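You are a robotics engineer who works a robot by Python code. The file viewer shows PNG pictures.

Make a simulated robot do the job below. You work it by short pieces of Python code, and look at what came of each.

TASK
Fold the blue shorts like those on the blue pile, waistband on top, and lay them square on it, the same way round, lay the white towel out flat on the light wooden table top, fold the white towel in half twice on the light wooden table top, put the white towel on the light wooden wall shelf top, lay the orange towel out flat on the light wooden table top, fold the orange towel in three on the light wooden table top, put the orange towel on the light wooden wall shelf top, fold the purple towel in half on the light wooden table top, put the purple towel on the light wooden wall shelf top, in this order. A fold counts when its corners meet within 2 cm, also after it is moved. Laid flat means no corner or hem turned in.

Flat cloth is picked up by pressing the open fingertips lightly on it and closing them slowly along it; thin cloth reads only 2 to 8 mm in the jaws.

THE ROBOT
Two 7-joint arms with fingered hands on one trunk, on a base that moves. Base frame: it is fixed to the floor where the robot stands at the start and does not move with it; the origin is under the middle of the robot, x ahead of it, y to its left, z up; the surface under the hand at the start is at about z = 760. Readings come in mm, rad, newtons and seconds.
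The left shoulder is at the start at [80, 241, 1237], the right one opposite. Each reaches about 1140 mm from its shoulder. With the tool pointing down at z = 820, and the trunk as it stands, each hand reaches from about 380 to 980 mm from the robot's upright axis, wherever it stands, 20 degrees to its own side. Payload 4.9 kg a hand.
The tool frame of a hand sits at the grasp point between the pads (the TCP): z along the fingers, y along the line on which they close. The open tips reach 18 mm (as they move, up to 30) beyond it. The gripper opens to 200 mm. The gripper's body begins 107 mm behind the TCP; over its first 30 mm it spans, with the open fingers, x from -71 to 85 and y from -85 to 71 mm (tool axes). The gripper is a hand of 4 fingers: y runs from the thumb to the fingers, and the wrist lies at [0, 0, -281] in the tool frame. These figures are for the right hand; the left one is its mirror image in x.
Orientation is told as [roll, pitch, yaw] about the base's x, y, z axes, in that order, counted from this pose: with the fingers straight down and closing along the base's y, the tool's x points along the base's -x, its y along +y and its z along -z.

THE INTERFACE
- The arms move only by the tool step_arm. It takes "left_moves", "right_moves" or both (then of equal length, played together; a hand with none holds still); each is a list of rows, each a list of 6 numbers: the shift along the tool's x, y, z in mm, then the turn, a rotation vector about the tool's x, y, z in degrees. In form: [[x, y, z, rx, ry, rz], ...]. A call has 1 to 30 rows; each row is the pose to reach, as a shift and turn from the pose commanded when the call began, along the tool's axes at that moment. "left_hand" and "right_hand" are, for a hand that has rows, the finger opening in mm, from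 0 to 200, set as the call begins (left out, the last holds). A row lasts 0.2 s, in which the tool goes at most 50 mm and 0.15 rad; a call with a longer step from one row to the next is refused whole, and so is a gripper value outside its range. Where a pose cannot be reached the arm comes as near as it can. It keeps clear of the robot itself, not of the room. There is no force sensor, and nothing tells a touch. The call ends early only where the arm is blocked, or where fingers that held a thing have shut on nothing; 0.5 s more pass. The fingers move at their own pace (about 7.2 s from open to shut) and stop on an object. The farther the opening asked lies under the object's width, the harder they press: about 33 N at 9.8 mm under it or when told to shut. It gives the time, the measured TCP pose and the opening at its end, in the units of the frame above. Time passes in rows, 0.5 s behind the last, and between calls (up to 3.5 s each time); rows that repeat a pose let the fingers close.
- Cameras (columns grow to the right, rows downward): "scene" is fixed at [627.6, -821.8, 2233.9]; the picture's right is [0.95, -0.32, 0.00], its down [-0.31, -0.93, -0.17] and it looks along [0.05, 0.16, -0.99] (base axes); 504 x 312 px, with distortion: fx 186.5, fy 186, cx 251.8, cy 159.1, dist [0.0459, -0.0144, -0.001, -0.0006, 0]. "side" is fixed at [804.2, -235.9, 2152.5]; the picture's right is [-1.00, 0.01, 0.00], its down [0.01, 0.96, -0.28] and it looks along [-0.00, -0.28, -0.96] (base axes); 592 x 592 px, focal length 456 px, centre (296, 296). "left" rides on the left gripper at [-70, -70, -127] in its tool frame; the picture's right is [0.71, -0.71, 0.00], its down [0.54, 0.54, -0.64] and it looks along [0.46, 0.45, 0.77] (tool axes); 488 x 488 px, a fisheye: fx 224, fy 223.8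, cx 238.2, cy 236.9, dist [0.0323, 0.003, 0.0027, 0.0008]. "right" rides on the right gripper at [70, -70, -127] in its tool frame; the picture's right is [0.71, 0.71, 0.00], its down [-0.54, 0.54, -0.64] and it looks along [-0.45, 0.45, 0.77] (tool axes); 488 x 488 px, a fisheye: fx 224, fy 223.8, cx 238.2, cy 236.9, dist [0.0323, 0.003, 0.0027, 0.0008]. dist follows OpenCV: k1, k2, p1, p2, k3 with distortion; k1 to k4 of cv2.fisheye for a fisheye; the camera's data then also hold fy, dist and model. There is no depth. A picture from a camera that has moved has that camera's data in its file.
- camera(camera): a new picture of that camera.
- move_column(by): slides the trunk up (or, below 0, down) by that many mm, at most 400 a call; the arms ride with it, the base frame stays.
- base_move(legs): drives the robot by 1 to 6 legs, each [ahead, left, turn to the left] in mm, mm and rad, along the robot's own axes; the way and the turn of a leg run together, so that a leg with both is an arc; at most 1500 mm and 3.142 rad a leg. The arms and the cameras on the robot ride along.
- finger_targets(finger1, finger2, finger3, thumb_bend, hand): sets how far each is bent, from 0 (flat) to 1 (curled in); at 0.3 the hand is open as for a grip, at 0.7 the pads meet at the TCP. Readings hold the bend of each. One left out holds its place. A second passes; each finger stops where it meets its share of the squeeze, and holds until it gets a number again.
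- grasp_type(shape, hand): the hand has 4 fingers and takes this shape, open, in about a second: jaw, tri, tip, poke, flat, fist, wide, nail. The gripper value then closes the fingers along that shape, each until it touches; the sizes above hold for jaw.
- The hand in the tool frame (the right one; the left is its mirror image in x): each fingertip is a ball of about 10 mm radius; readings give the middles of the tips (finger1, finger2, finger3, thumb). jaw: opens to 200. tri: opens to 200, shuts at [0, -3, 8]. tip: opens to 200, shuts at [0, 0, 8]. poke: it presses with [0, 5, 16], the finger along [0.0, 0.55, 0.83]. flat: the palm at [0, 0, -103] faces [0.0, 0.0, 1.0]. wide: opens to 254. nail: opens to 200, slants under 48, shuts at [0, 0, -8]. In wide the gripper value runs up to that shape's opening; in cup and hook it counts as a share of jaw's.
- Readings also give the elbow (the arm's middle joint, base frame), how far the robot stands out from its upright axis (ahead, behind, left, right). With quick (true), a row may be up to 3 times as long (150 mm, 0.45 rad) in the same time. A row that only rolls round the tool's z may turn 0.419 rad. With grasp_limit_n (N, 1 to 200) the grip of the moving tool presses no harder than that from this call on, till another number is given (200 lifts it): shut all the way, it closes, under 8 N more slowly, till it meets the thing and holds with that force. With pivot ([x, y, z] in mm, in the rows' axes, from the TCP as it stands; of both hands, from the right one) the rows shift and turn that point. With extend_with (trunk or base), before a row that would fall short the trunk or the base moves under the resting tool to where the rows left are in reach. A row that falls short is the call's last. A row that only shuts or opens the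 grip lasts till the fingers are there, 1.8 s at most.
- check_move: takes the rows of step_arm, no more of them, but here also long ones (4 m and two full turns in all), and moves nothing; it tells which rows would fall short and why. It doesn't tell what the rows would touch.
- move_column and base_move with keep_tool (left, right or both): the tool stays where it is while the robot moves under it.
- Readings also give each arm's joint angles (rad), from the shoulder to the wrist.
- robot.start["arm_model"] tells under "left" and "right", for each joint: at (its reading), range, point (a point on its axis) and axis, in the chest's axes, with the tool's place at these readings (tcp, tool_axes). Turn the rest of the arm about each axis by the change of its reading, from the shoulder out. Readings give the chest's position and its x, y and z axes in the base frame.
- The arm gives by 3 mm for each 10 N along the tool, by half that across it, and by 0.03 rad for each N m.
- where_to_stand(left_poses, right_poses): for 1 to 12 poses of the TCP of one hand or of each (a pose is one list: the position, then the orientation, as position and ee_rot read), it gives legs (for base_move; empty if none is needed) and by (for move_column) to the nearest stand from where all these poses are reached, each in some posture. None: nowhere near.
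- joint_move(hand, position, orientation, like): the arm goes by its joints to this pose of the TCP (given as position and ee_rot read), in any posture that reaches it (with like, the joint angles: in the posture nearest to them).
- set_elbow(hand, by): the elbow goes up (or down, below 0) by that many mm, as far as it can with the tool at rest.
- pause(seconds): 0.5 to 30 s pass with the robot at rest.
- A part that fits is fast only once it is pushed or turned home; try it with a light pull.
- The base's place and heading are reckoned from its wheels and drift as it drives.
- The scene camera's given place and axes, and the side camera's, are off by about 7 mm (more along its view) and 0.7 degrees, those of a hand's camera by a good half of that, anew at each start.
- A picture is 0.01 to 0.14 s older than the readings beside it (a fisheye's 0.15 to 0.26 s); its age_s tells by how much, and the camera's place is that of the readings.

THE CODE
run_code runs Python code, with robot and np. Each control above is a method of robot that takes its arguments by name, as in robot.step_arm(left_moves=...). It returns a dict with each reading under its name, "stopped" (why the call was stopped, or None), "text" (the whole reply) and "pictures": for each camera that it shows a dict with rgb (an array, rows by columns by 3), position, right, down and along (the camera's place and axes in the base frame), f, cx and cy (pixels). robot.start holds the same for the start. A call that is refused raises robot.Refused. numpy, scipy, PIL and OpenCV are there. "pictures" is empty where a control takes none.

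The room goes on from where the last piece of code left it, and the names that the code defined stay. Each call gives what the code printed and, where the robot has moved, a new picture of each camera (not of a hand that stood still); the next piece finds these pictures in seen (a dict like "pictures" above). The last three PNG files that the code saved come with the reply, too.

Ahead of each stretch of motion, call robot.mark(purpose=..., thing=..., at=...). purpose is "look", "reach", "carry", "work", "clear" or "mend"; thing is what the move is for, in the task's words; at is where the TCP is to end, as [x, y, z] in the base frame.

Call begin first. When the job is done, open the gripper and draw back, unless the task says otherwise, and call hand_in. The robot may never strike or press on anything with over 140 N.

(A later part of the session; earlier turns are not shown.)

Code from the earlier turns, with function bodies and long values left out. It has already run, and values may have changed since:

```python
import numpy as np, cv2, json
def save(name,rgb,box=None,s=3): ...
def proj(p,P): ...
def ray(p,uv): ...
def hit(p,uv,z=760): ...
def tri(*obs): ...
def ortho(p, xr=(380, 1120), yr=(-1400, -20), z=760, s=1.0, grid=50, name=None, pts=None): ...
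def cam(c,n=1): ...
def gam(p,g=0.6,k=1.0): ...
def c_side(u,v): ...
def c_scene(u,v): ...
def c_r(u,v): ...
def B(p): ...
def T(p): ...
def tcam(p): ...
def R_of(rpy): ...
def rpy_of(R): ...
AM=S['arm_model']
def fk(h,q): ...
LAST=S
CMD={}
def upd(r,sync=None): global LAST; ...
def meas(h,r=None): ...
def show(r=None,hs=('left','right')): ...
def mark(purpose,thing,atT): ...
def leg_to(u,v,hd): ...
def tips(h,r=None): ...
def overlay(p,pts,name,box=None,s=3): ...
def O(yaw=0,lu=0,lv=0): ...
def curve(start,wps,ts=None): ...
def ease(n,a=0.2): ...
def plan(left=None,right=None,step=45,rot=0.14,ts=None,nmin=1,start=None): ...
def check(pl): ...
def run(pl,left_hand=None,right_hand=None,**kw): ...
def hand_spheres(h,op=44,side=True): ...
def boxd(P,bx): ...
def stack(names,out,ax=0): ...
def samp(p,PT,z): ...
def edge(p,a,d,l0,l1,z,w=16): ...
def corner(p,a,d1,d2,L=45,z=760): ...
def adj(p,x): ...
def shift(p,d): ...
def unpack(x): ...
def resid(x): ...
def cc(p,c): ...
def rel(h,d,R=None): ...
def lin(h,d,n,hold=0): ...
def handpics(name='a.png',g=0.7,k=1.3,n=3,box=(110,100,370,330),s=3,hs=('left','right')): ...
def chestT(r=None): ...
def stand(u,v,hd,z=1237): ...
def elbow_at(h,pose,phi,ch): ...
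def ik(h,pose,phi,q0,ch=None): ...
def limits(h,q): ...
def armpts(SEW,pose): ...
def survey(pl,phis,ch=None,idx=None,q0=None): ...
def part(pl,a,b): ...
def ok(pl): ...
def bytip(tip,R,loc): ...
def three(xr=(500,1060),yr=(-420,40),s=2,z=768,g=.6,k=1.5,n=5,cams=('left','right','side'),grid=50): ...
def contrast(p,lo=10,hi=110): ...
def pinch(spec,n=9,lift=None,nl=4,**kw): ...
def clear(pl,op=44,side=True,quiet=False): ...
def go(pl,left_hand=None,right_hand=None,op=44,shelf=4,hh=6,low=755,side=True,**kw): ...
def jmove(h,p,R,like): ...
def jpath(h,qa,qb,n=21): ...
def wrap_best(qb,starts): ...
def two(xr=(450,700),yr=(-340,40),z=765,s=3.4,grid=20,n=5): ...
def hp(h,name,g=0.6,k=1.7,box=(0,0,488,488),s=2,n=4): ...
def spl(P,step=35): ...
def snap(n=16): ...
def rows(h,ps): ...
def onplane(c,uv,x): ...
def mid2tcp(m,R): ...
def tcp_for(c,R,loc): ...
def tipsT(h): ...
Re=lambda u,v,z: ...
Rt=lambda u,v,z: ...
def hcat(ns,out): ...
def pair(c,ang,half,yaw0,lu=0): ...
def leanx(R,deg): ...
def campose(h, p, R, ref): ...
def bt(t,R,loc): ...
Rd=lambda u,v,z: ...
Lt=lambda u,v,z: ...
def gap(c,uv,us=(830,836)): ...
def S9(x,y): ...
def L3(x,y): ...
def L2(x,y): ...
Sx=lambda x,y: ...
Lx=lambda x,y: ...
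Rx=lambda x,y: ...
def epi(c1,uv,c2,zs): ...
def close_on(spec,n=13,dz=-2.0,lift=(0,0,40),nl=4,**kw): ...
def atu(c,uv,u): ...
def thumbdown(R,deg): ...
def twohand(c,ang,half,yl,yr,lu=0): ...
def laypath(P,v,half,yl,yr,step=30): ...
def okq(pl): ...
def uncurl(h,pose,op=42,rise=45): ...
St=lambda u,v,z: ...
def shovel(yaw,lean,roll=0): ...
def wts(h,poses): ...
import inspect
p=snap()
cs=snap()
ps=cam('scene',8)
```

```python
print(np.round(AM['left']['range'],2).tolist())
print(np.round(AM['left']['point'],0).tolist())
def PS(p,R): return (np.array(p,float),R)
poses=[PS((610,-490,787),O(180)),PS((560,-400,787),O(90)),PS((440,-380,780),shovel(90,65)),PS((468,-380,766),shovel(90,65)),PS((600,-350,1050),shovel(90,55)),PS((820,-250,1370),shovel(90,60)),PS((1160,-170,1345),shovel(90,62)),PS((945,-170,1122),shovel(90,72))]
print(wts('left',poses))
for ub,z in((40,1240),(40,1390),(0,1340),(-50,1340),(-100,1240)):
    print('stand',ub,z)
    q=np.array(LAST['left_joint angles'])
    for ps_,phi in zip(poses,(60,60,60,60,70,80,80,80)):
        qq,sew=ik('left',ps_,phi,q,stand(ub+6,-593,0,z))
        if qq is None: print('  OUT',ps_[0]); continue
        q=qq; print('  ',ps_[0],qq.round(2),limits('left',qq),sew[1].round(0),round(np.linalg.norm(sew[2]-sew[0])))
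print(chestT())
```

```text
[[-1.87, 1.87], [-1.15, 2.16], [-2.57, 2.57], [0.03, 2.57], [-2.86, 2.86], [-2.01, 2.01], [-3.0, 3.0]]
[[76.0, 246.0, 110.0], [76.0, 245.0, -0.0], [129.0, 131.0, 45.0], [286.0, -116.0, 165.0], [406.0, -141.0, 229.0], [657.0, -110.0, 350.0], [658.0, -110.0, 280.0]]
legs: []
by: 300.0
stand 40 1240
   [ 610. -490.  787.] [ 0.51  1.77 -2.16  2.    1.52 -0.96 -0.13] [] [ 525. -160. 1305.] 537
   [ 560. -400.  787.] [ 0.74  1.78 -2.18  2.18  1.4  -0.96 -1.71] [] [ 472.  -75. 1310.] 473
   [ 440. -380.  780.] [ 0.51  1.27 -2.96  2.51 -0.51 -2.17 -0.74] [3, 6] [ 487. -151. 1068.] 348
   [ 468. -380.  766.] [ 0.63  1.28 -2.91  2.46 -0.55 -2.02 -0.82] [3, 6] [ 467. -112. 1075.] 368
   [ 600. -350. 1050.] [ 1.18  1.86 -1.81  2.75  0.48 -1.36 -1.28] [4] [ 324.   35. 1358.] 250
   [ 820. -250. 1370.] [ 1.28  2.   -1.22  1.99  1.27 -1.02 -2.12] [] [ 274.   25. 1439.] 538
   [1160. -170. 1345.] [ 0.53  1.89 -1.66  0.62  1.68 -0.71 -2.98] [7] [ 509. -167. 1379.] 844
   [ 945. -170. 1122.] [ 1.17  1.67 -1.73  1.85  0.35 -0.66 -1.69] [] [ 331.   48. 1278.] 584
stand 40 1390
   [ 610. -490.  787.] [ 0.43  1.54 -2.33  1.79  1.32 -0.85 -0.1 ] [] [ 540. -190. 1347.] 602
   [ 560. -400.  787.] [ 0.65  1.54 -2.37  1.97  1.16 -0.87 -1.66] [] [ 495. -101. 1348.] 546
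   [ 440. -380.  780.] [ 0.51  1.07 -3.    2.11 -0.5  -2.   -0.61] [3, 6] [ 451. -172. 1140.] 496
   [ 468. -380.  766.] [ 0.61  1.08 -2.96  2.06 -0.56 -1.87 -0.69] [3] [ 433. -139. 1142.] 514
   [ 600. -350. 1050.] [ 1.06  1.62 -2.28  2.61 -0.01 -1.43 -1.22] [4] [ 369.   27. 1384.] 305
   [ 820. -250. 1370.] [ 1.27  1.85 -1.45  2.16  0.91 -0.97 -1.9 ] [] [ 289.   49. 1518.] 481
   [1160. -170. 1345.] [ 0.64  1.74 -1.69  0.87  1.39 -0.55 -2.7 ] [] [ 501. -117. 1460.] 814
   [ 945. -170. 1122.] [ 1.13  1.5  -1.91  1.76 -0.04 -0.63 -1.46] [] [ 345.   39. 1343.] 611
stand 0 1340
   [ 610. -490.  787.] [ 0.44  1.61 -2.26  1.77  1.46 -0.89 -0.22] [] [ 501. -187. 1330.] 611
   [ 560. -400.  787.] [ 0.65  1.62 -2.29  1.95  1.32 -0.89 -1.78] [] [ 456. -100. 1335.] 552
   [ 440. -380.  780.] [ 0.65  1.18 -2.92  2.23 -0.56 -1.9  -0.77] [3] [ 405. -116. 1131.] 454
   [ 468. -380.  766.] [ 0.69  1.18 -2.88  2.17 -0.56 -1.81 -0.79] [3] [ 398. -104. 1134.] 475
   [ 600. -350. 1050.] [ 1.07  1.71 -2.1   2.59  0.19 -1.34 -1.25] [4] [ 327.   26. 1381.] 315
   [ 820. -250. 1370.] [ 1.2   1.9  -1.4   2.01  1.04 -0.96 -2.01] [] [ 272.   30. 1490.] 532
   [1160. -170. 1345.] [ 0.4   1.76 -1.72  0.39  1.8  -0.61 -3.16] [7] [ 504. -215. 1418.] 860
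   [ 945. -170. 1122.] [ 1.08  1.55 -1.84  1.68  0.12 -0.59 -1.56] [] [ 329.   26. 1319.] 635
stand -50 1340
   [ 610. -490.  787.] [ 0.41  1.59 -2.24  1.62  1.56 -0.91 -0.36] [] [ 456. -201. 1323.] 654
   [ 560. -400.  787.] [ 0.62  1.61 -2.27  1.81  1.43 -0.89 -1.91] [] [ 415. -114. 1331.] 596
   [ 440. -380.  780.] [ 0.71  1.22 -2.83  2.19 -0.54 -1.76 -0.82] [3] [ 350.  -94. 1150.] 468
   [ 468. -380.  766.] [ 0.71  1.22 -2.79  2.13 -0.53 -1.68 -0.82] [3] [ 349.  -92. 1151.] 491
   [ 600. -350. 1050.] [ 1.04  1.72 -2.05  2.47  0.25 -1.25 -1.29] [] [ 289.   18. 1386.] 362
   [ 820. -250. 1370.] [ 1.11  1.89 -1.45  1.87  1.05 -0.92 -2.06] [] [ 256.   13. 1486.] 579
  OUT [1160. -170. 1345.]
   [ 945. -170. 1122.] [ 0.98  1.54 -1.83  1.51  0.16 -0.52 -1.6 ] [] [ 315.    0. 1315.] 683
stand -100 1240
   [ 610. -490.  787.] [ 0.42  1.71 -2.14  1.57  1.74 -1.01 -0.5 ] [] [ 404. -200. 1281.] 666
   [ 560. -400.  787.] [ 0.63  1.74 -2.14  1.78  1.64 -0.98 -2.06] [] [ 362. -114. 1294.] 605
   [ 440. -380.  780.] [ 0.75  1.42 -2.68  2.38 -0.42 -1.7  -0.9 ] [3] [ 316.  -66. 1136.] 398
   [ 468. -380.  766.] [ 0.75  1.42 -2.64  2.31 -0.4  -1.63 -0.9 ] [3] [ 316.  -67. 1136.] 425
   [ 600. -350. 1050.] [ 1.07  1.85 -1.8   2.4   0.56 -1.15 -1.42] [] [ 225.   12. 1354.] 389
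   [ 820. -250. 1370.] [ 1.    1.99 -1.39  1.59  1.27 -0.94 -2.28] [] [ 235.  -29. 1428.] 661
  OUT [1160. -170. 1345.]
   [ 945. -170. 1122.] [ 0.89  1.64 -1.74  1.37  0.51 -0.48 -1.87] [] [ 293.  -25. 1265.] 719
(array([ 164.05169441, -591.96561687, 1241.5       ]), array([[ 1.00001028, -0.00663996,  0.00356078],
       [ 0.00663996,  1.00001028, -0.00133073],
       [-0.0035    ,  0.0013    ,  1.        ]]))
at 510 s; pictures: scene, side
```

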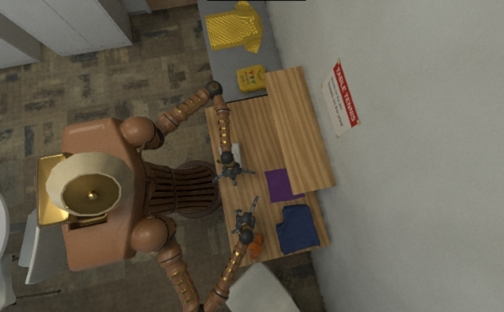

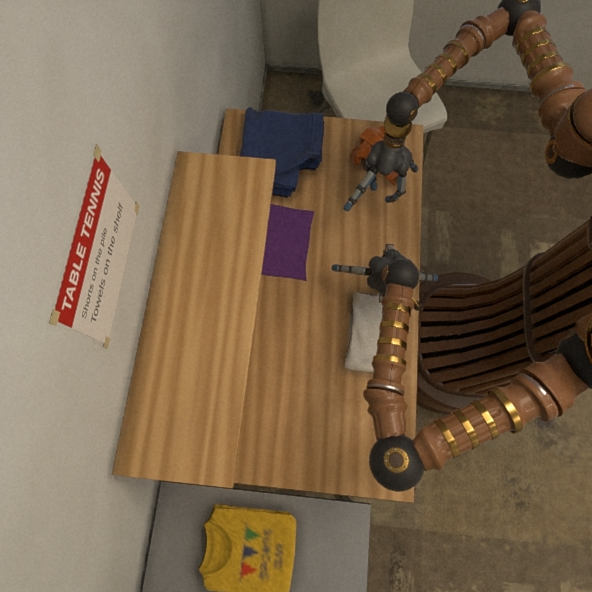

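```python
for ub,z in((-110,1240),(-150,1240)):
  for phi in(70,90,110):
    print('stand',ub,z,phi)
    q=np.array(LAST['left_joint angles'])
    for ps_ in [PS((530,-420,787),O(90)),PS((440,-420,780),shovel(90,65)),PS((468,-420,766),shovel(90,70)),PS((600,-380,1050),shovel(90,55))]:
        qq,sew=ik('left',ps_,phi,q,stand(ub+6,-593,0,z))
        if qq is None: print('  OUT',ps_[0]); continue
        q=qq; print('  ',ps_[0],qq.round(2),limits('left',qq),sew[1].round(0),round(np.linalg.norm(sew[2]-sew[0])))
pl_=hp('left','a.png',g=.9,k=1.1)
c0=cc(pl_,'left'); ortho(gam(c0,.9,1.1),xr=(480,760),yr=(-660,-280),z=772,s=3,name='b.png')
```

```text
stand -110 1240 70
   [ 530. -420.  787.] [ 0.68  1.63 -2.03  1.84  1.51 -1.12 -1.98] [] [ 344.  -97. 1250.] 588
   [ 440. -420.  780.] [ 0.7   1.36 -2.59  2.35 -0.37 -1.73 -0.97] [3] [ 314.  -87. 1111.] 409
   [ 468. -420.  766.] [ 0.71  1.31 -2.59  2.24 -0.46 -1.71 -0.96] [3] [ 309.  -90. 1091.] 449
   [ 600. -380. 1050.] [ 0.98  1.85 -1.8   2.37  0.57 -1.2  -1.39] [] [ 246.  -10. 1353.] 400
stand -110 1240 90
   [ 530. -420.  787.] [ 0.77  1.38 -1.81  1.84  1.33 -1.4  -2.03] [] [ 315.  -74. 1146.] 588
   [ 440. -420.  780.] [ 0.97  1.18 -2.51  2.35 -0.5  -1.59 -1.27] [] [ 219.  -31. 1039.] 409
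   [ 468. -420.  766.] [ 0.97  1.14 -2.51  2.24 -0.61 -1.54 -1.24] [] [ 214.  -38. 1023.] 449
   [ 600. -380. 1050.] [ 1.03  1.54 -1.64  2.37  0.55 -1.38 -1.68] [] [ 238.   13. 1223.] 400
stand -110 1240 110
   [ 530. -420.  787.] [ 0.8   1.12 -1.59  1.84  1.13 -1.67 -2.12] [] [ 282.  -89. 1043.] 588
   [ 440. -420.  780.] [ 1.25  0.99 -2.48  2.35 -0.59 -1.41 -1.55] [] [109. -18. 968.] 409
   [ 468. -420.  766.] [ 1.25  0.96 -2.47  2.24 -0.7  -1.34 -1.5 ] [] [107. -28. 955.] 449
   [ 600. -380. 1050.] [ 1.02  1.23 -1.48  2.37  0.48 -1.54 -1.97] [] [ 227.   -9. 1093.] 400
stand -150 1240 70
   [ 530. -420.  787.] [ 0.63  1.62 -2.02  1.71  1.56 -1.13 -2.07] [] [ 315. -113. 1245.] 626
   [ 440. -420.  780.] [ 0.72  1.38 -2.52  2.29 -0.33 -1.63 -0.99] [] [ 272.  -80. 1120.] 431
   [ 468. -420.  766.] [ 0.72  1.33 -2.53  2.18 -0.42 -1.61 -0.98] [] [ 269.  -86. 1100.] 471
   [ 600. -380. 1050.] [ 0.94  1.84 -1.81  2.27  0.59 -1.14 -1.43] [] [ 218.  -20. 1350.] 440
stand -150 1240 90
   [ 530. -420.  787.] [ 0.72  1.38 -1.78  1.71  1.35 -1.4  -2.1 ] [] [ 289.  -92. 1147.] 626
   [ 440. -420.  780.] [ 0.97  1.18 -2.42  2.29 -0.45 -1.5  -1.3 ] [] [ 181.  -31. 1042.] 431
   [ 468. -420.  766.] [ 0.97  1.14 -2.43  2.18 -0.55 -1.46 -1.26] [] [ 179.  -40. 1026.] 471
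   [ 600. -380. 1050.] [ 0.99  1.54 -1.63  2.27  0.57 -1.32 -1.72] [] [ 211.    3. 1223.] 440
stand -150 1240 110
   [ 530. -420.  787.] [ 0.74  1.13 -1.55  1.71  1.14 -1.66 -2.19] [] [ 259. -106. 1050.] 626
   [ 440. -420.  780.] [ 1.23  0.98 -2.38  2.29 -0.53 -1.35 -1.59] [] [ 78. -25. 964.] 431
   [ 468. -420.  766.] [ 1.22  0.94 -2.38  2.18 -0.64 -1.28 -1.53] [] [ 77. -35. 952.] 471
   [ 600. -380. 1050.] [ 0.98  1.24 -1.46  2.27  0.49 -1.48 -2.01] [] [ 202.  -18. 1097.] 440
at 510 s; pictures: a.png, b.png
```

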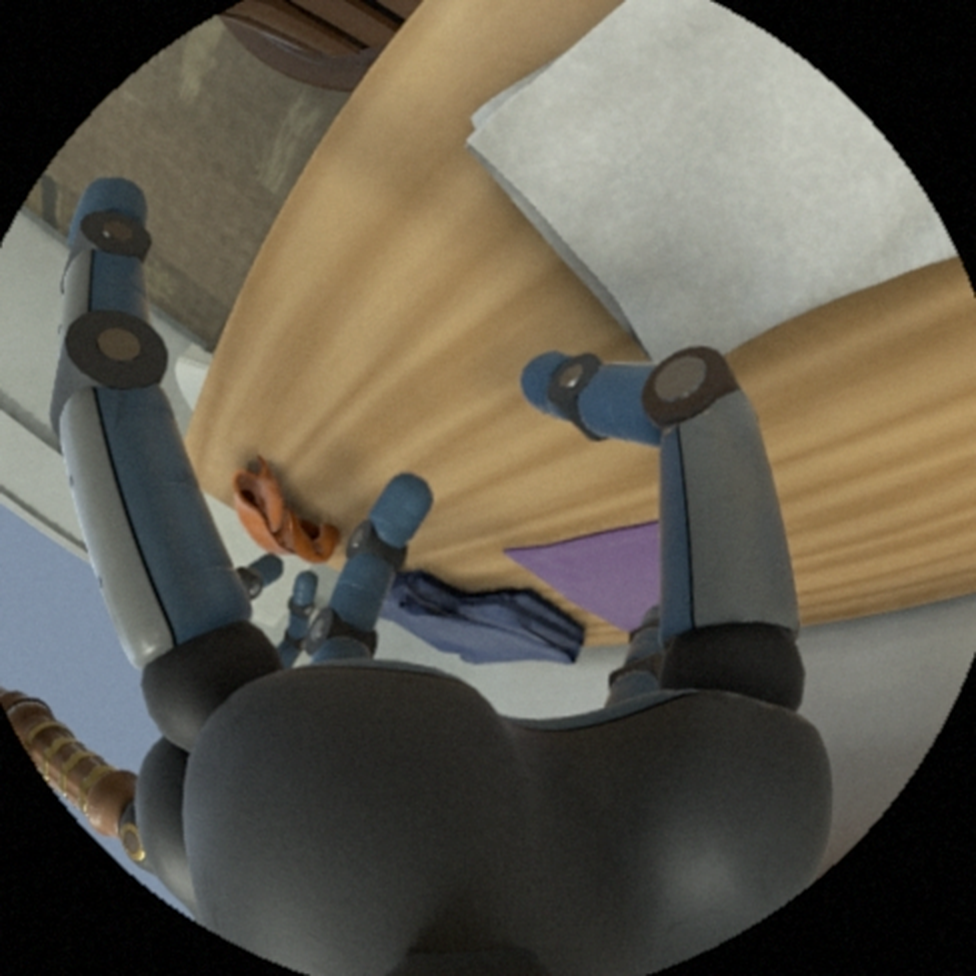

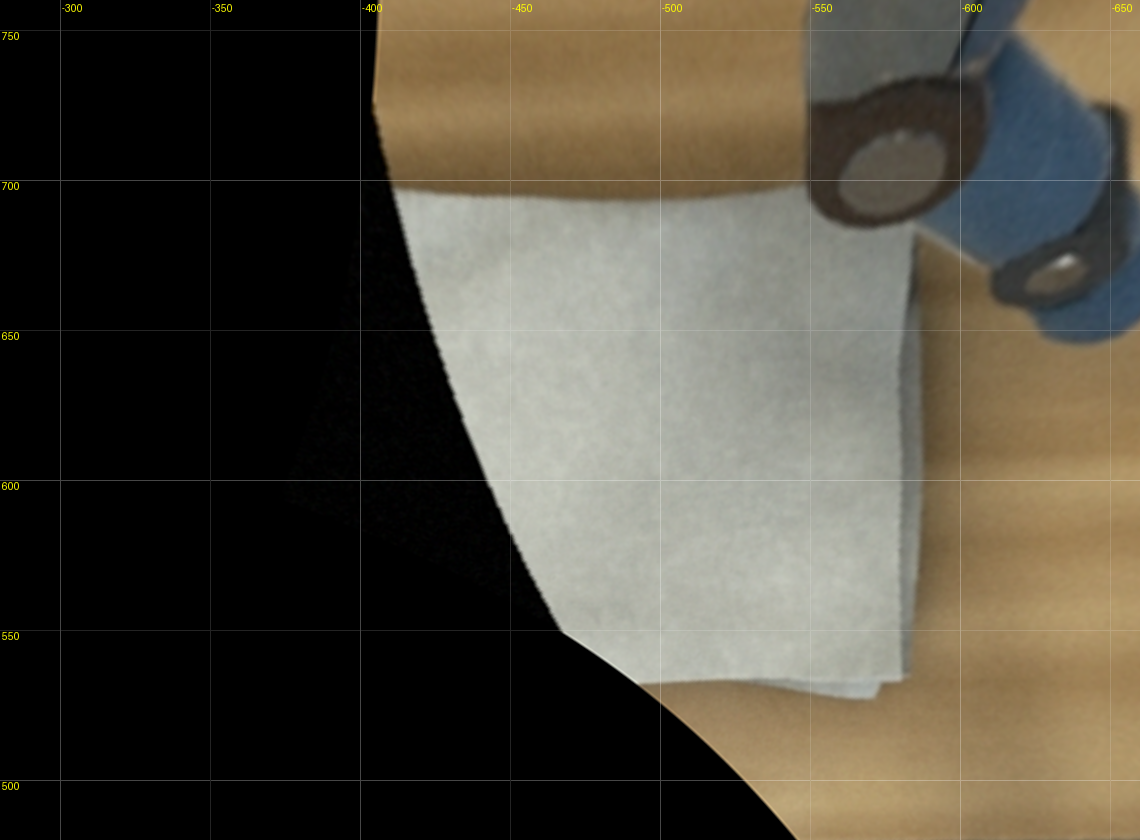

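```python
mark('reach','white towel',(603,-488,800))
r=upd(robot.base_move(legs=[leg_to(-130,-587,0)],keep_tool='left'),['left','right']); show()
pl=plan(left=[PS((607,-540,850),O(180,0,-9)),PS((603,-488,806),O(180))],step=22,nmin=8)
go(pl,left_hand=100,op=100); show(hs=('left',))
print(tipsT('left'))
o=three(xr=(480,760),yr=(-660,-280),s=2.5,z=772,g=.9,k=1.1,cams=('left','side'))
```

```text
t 516.7 base T [-127. -586.] 0.0 chest z 1238.8
left: T [ 616.4 -614.9  878.1] rpy [ 21.5   0.  179.8] open 56.3 elbow [ 367. -178. 1185.] q [ 0.48  1.46 -1.66  1.51  1.67 -1.16 -0.59] err [0. 0. 0.]
   tips [[-145.6, -0.7, -13.2], [0.1, 38.2, 8.2], [144.8, 0.1, -11.8], [0.0, -37.8, 7.6]] [0.0, 0.59, 0.0, 0.59]
right: T [ 353.  -877.9  897.3] rpy [ 13.1 -12.9  43.3] open 42.9 elbow [   64. -1264.  1212.] q [ 1.42  1.52 -1.74  2.32 -1.52  1.22  1.66] err [0. 0. 0.]
   tips [[145.4, 0.0, -12.9], [0.6, 31.5, 8.1], [-146.1, 0.1, -12.4], [0.2, -31.4, 7.7]] [0.0, 0.61, 0.0, 0.61]
rows 9 lshelf=257@0 lwall=429@0 llow=788@8 hh=171@0
t 518.8 base T [-127. -586.] 0.0 chest z 1235.6
left: T [ 602.7 -487.5  805.5] rpy [  0.1   0.  179.9] open 99.8 elbow [ 363. -163. 1204.] q [ 0.51  1.52 -1.85  1.54  1.53 -1.29 -0.53] err [-0.3  0.5 -0.5]
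   tips [[-145.6, -0.7, -13.2], [-1.0, 59.6, 8.3], [144.8, 0.1, -11.8], [0.7, -60.4, 7.9]] [0.0, 0.5, 0.0, 0.5]
[[ 457.1 -486.4  818.7]
 [ 601.5 -547.1  797.3]
 [ 747.5 -487.9  817.3]
 [ 603.5 -427.1  797.5]]
at 519 s; pictures: scene, right, left, side, a.png, b.png
```

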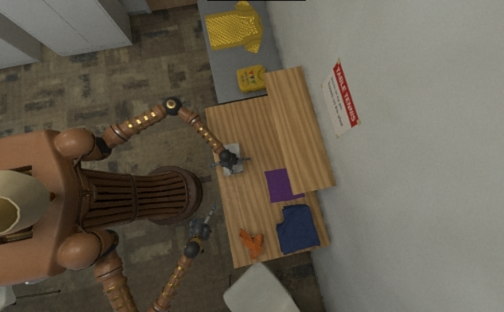

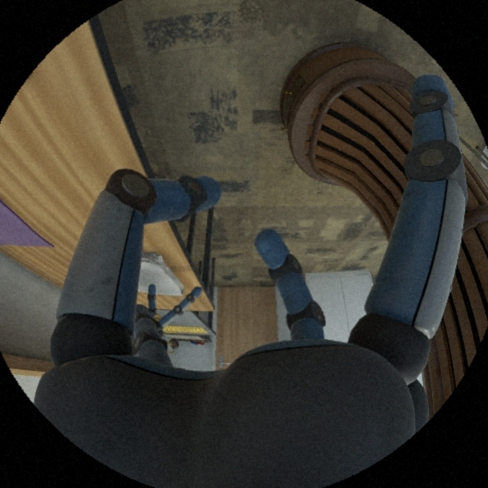

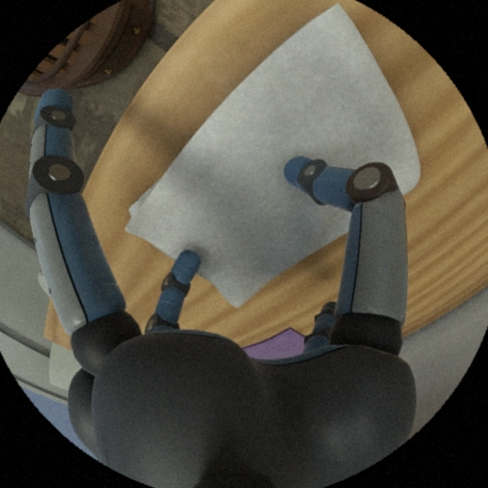

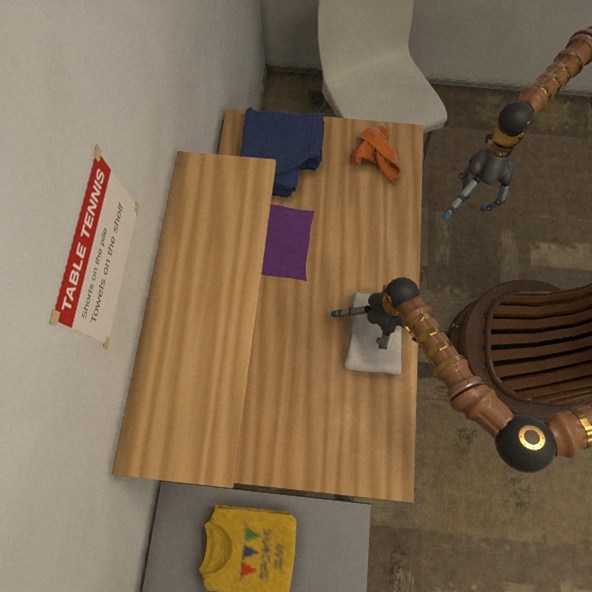

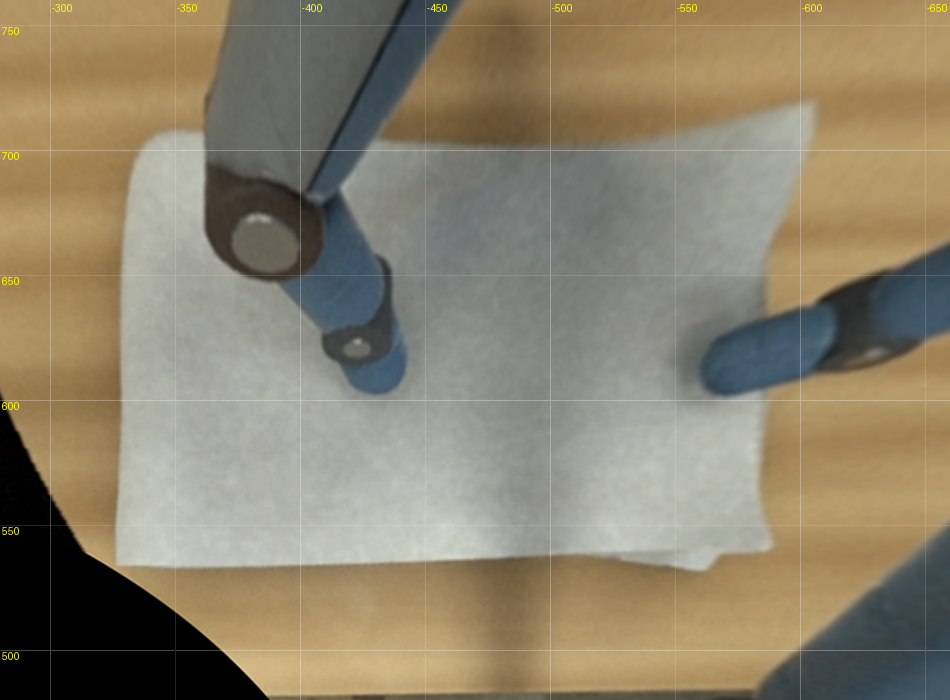

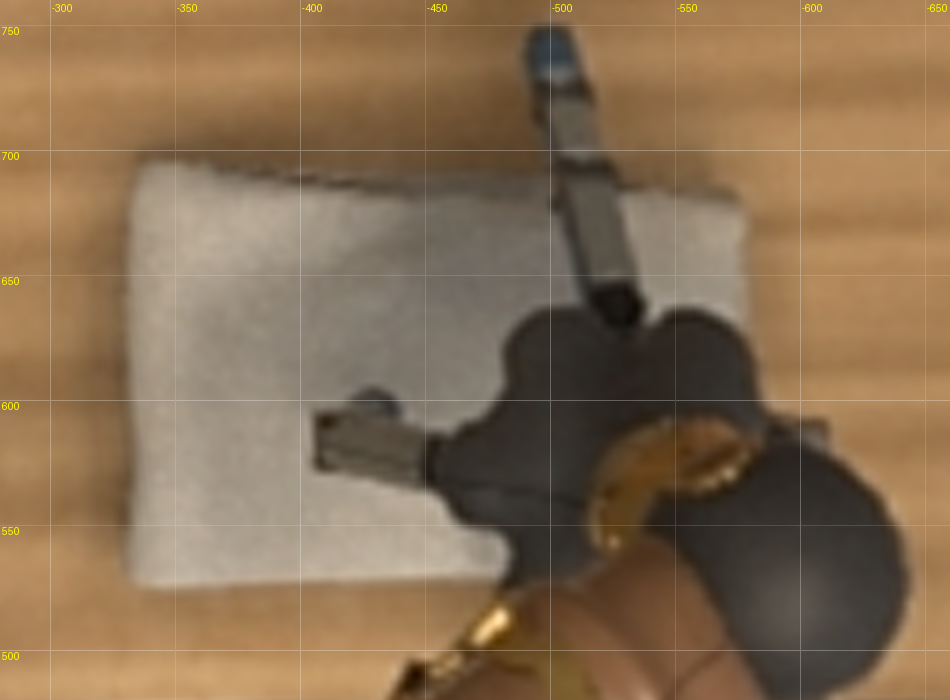

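```python
mark('work','white towel',(526,-470,788))
a=plan(left=[PS((603,-488,787.6),O(180))],step=8,nmin=3)
b=plan(left=[PS((601,-486,787.6),O(155))],step=10,rot=0.08,start={'left':a['left'][-1]})
pl={'left':a['left']+b['left']}
go(pl,op=100); show(hs=('left',))
def inhand(h,xr,yr,z,s,name,g=.9,k=1.1,n=4):
    "top view in the hand's yaw frame (as if yaw were ref)"
    c=cc(cam(h,n),h); ortho(gam(c,g,k),xr=xr,yr=yr,z=z,s=s,name=name); return c
c1=inhand('left',(460,780),(-660,-280),772,2.5,'a.png')
hp('left','b.png',g=.9,k=1.1)
```

```text
rows 10 lshelf=299@0 lwall=441@0 llow=770@9 hh=250@7
t 521.3 base T [-127. -586.] 0.0 chest z 1238.0
left: T [ 601.7 -486.   790.4] rpy [  0.1   0.2 155.4] open 97.9 elbow [ 363. -164. 1199.] q [ 0.51  1.51 -1.87  1.53  1.52 -1.26 -0.96] err [0.7 0.  2.8]
   tips [[-145.6, -0.7, -13.2], [1.0, 59.6, 7.9], [144.8, 0.1, -11.8], [0.7, -60.4, 7.9]] [0.0, 0.5, 0.0, 0.5]
at 521 s; pictures: scene, left, side, a.png, b.png
```

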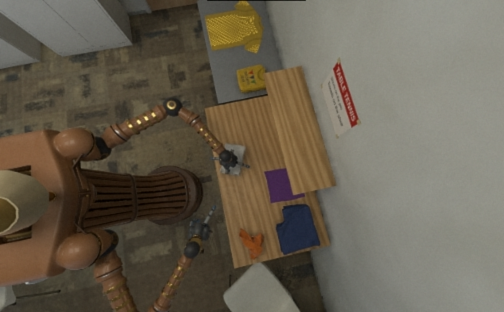

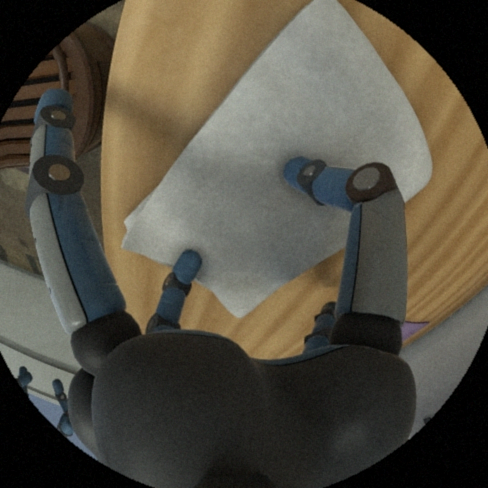

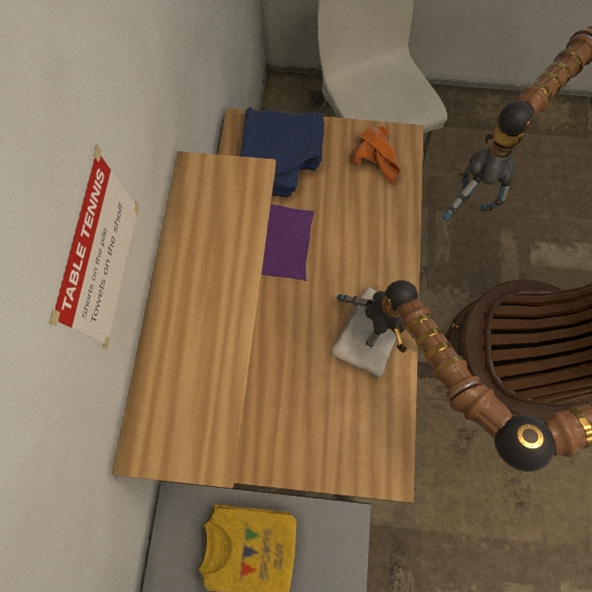

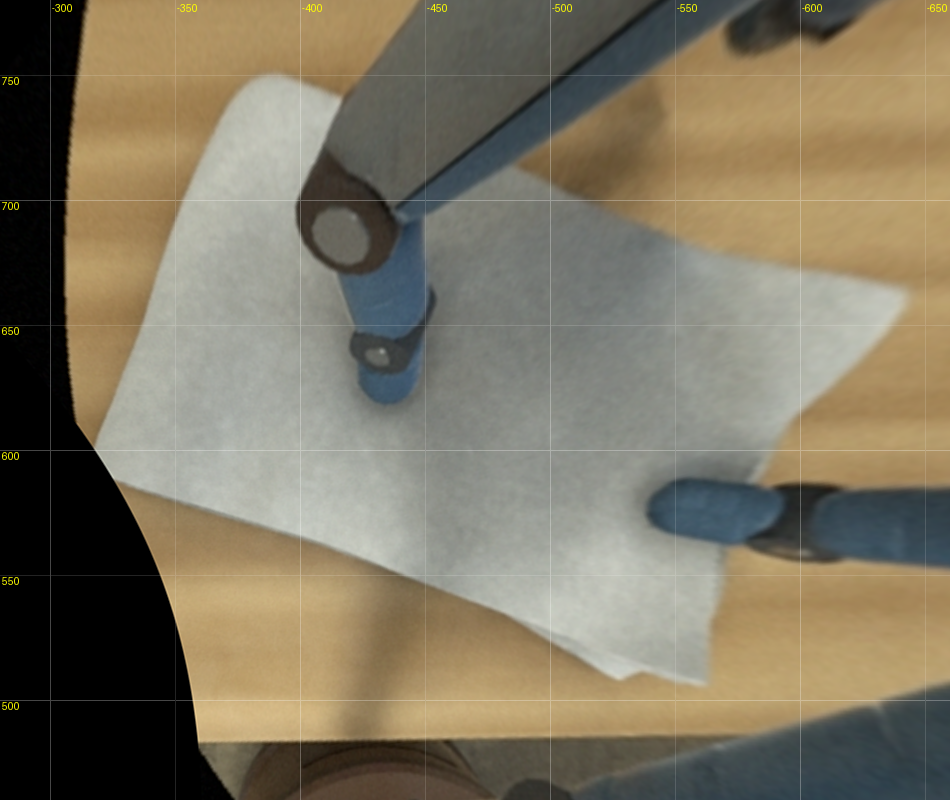

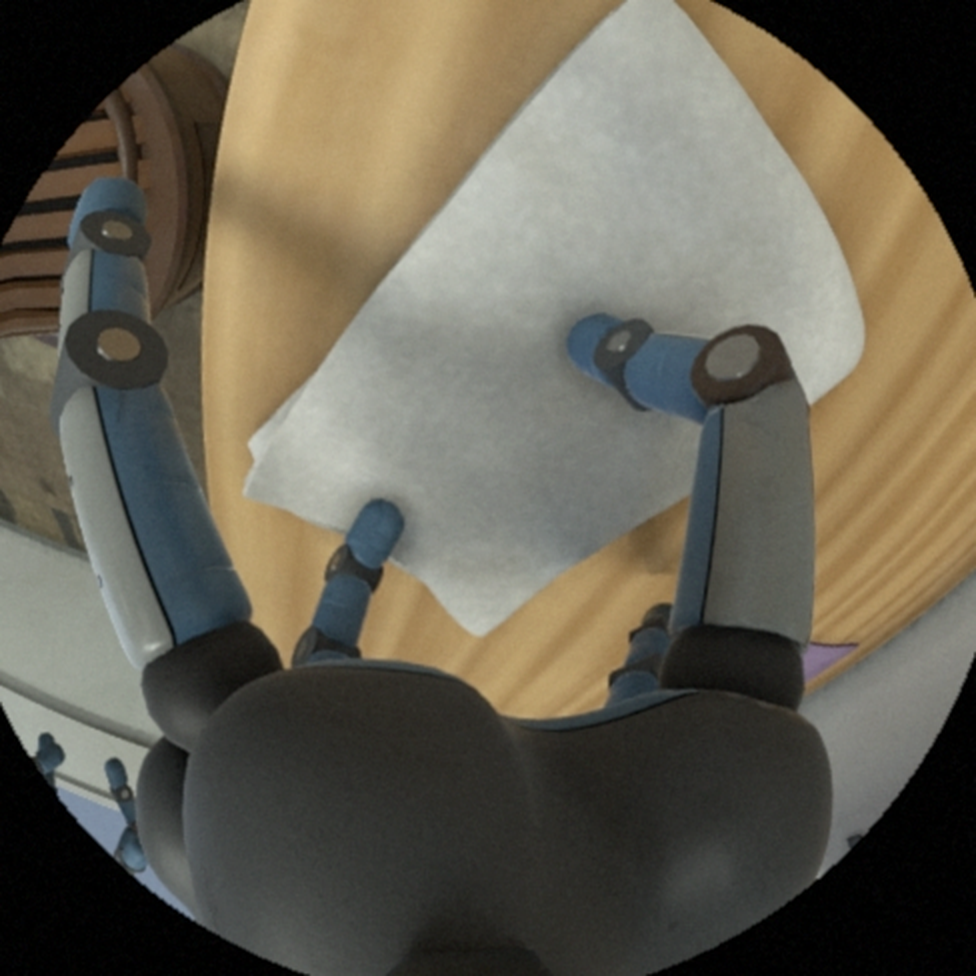

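```python
pl=plan(left=[PS((585,-479,788),O(118)),PS((560,-473,788),O(95)),PS((527,-470,788.4),O(90))],step=12,rot=0.09)
go(pl,op=100); show(hs=('left',))
o=three(xr=(390,720),yr=(-620,-320),s=2.5,z=770,g=.9,k=1.1,cams=('left','side'))
pr=hp('right','c.png',g=.8,k=1.2,box=(100,200,240,340),s=6)
```

```text
rows 24 lshelf=302@1 lwall=458@0 llow=770@12 hh=207@23
t 526.6 base T [-127. -586.] 0.0 chest z 1240.6
left: T [ 527.8 -469.8  789.8] rpy [-0.3 -0.1 90.1] open 103.0 elbow [ 343. -122. 1215.] q [ 0.61  1.54 -1.92  1.79  1.46 -1.23 -1.94] err [0.8 0.2 1.4]
   tips [[-145.6, -0.7, -13.2], [-1.4, 63.0, 9.3], [144.8, 0.1, -11.8], [0.7, -60.4, 7.9]] [0.0, 0.49, 0.0, 0.5]
at 527 s; pictures: scene, left, side, a.png, b.png, c.png
```

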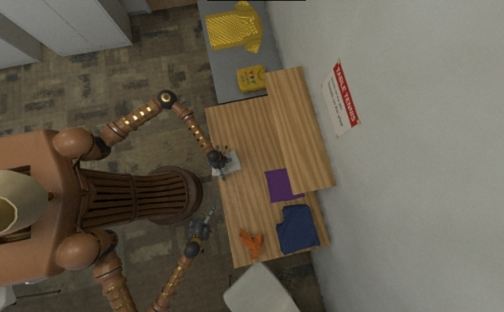

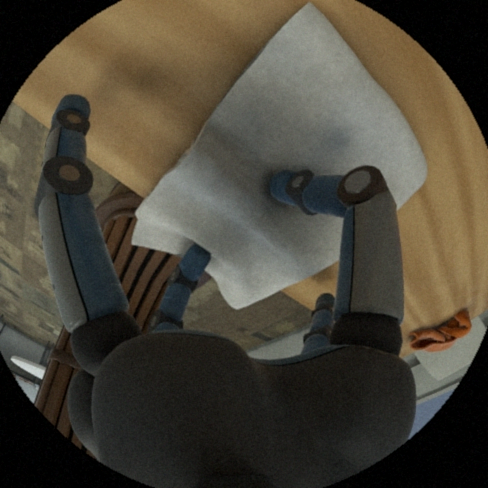

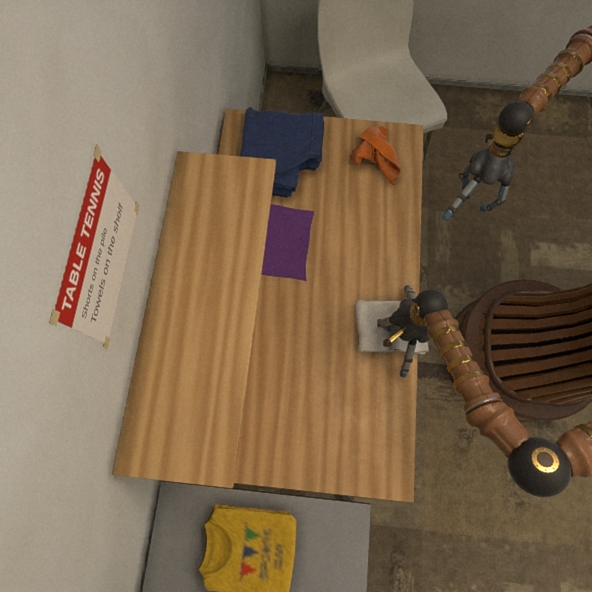

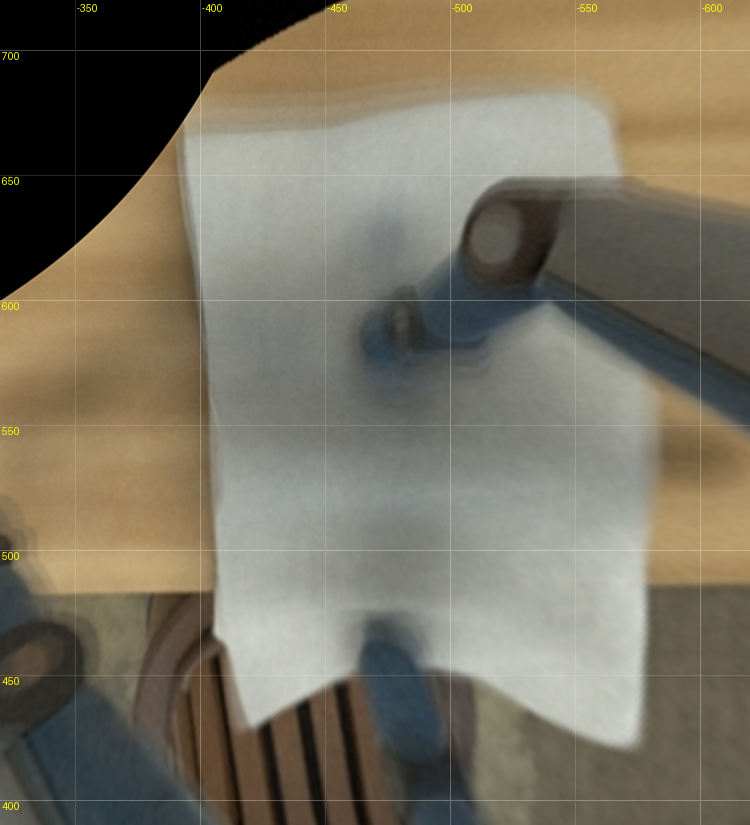

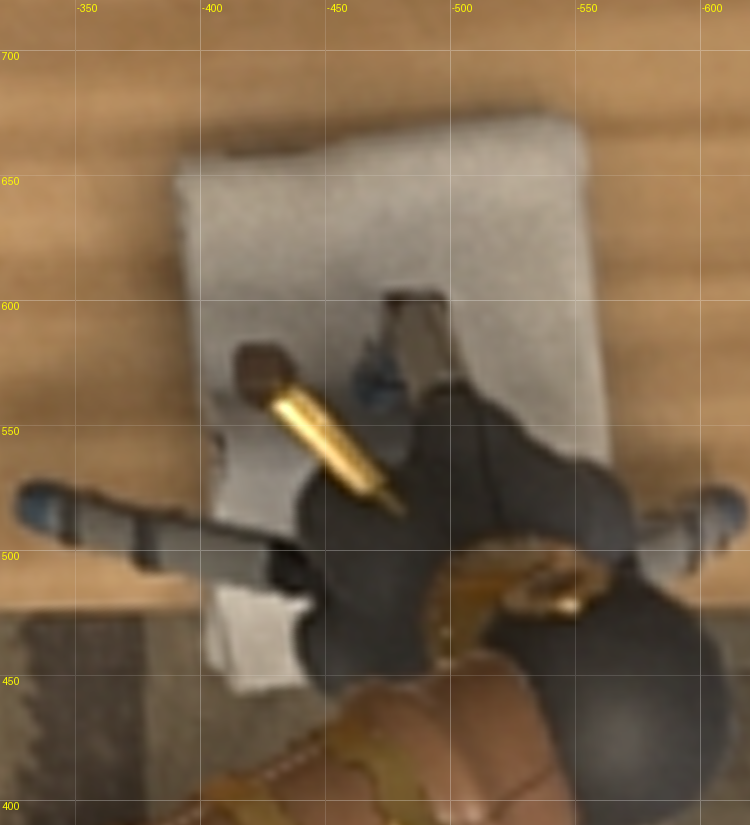

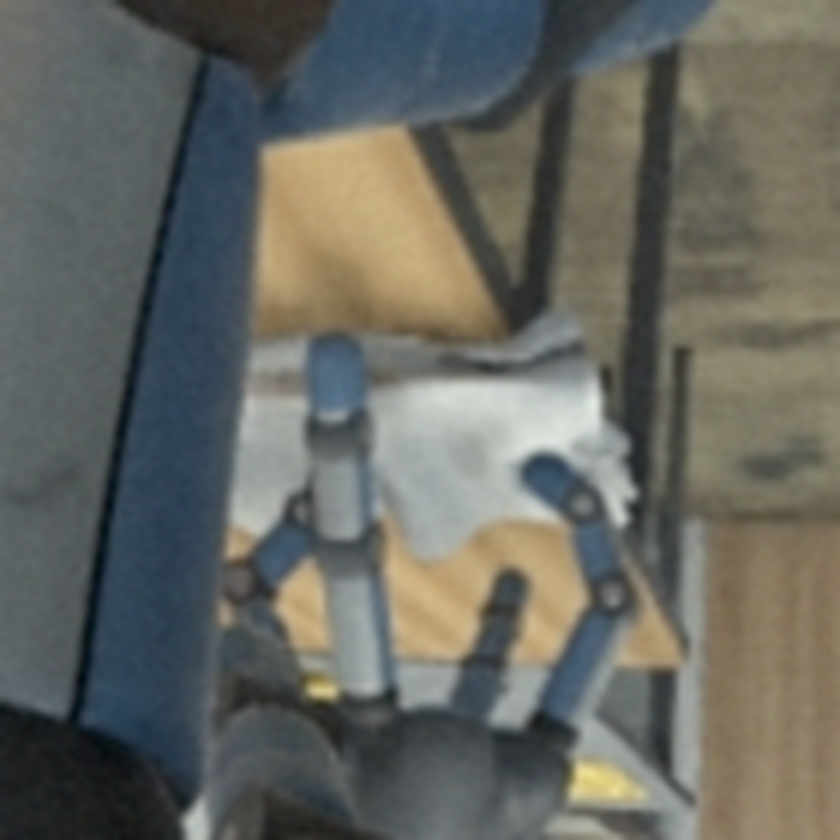

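```python
r=robot.camera(camera='left'); print(r['text'][:1200])
hp('left','a.png',g=.9,k=1.1)
pr=hp('right','c.png',g=.8,k=1.2,box=(100,200,240,340),s=6,n=10)
ps=cam('side',10); save('b.png',gam(ps,.9,1.1)['rgb'],(340,270,460,390),7)
```

```text
taken
at 527 s; pictures: a.png, c.png, b.png
```

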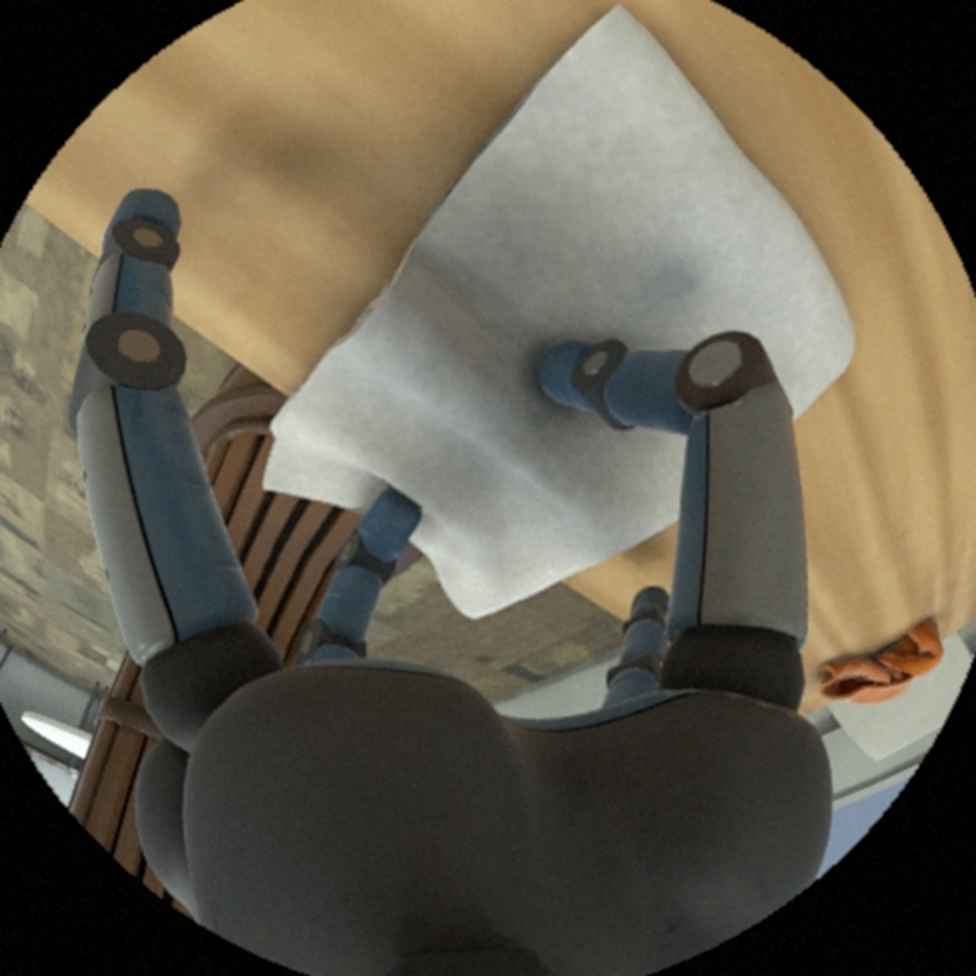

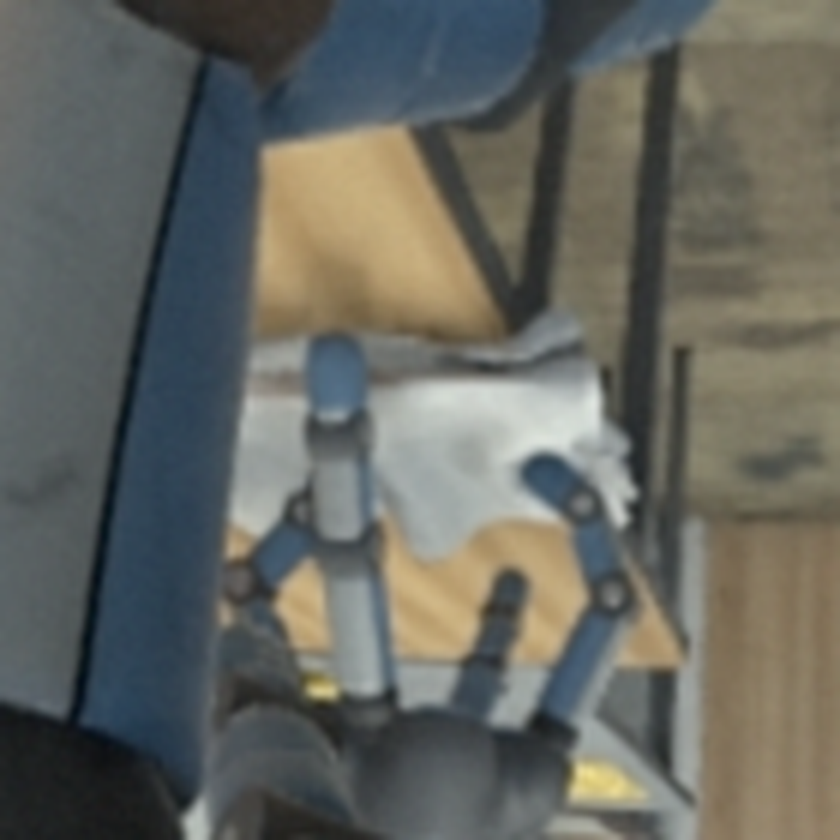

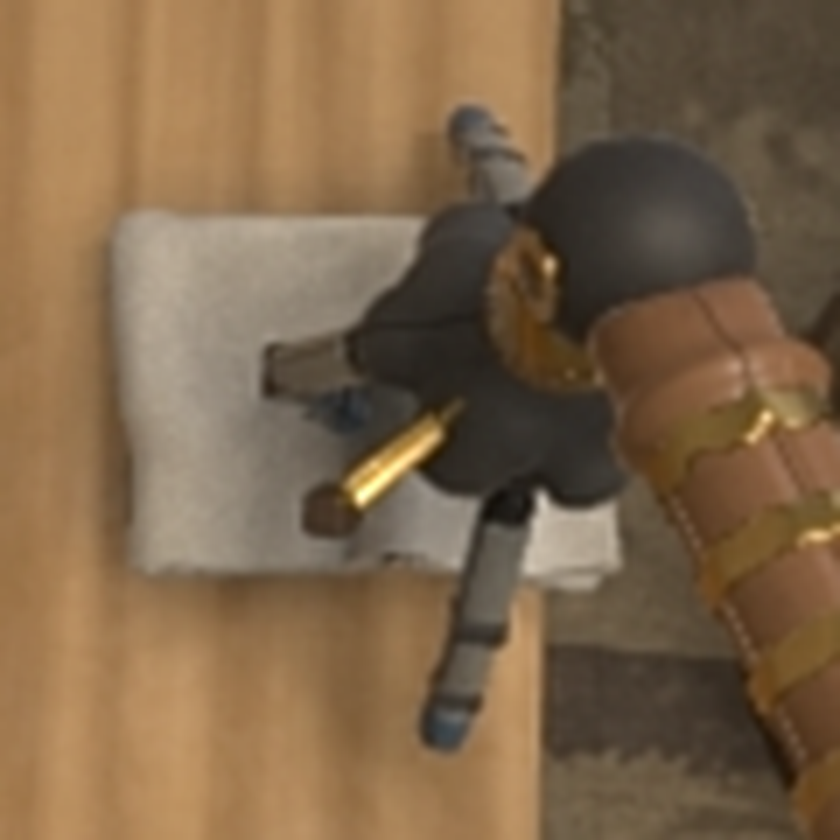

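```python
mark('mend','white towel',CMD['left'][0])
p,R=CMD['left']
pl={'left':[(p+[0.2*i,0,0],R) for i in range(1,5)]}
run(pl,left_hand=108); show(hs=('left',))
hp('left','a.png',g=.9,k=1.1)
pr=hp('right','c.png',g=.8,k=1.2,box=(100,200,240,340),s=6,n=10)
ps=cam('side',10); save('b.png',gam(ps,.9,1.1)['rgb'],(340,270,460,390),7)
```

```text
t 529.1 base T [-127. -586.] 0.0 chest z 1240.6
left: T [ 528.4 -469.8  789.8] rpy [ 0.1  0.  90.1] open 78.4 elbow [ 343. -123. 1214.] q [ 0.61  1.54 -1.92  1.78  1.46 -1.23 -1.95] err [0.6 0.2 1.4]
   tips [[-127.8, 0.0, -0.2], [0.1, 43.0, 6.0], [128.5, 0.1, -0.8], [0.0, -45.9, 7.1]] [0.18, 0.57, 0.18, 0.54]
at 529 s; pictures: scene, left, side, a.png, c.png, b.png
```

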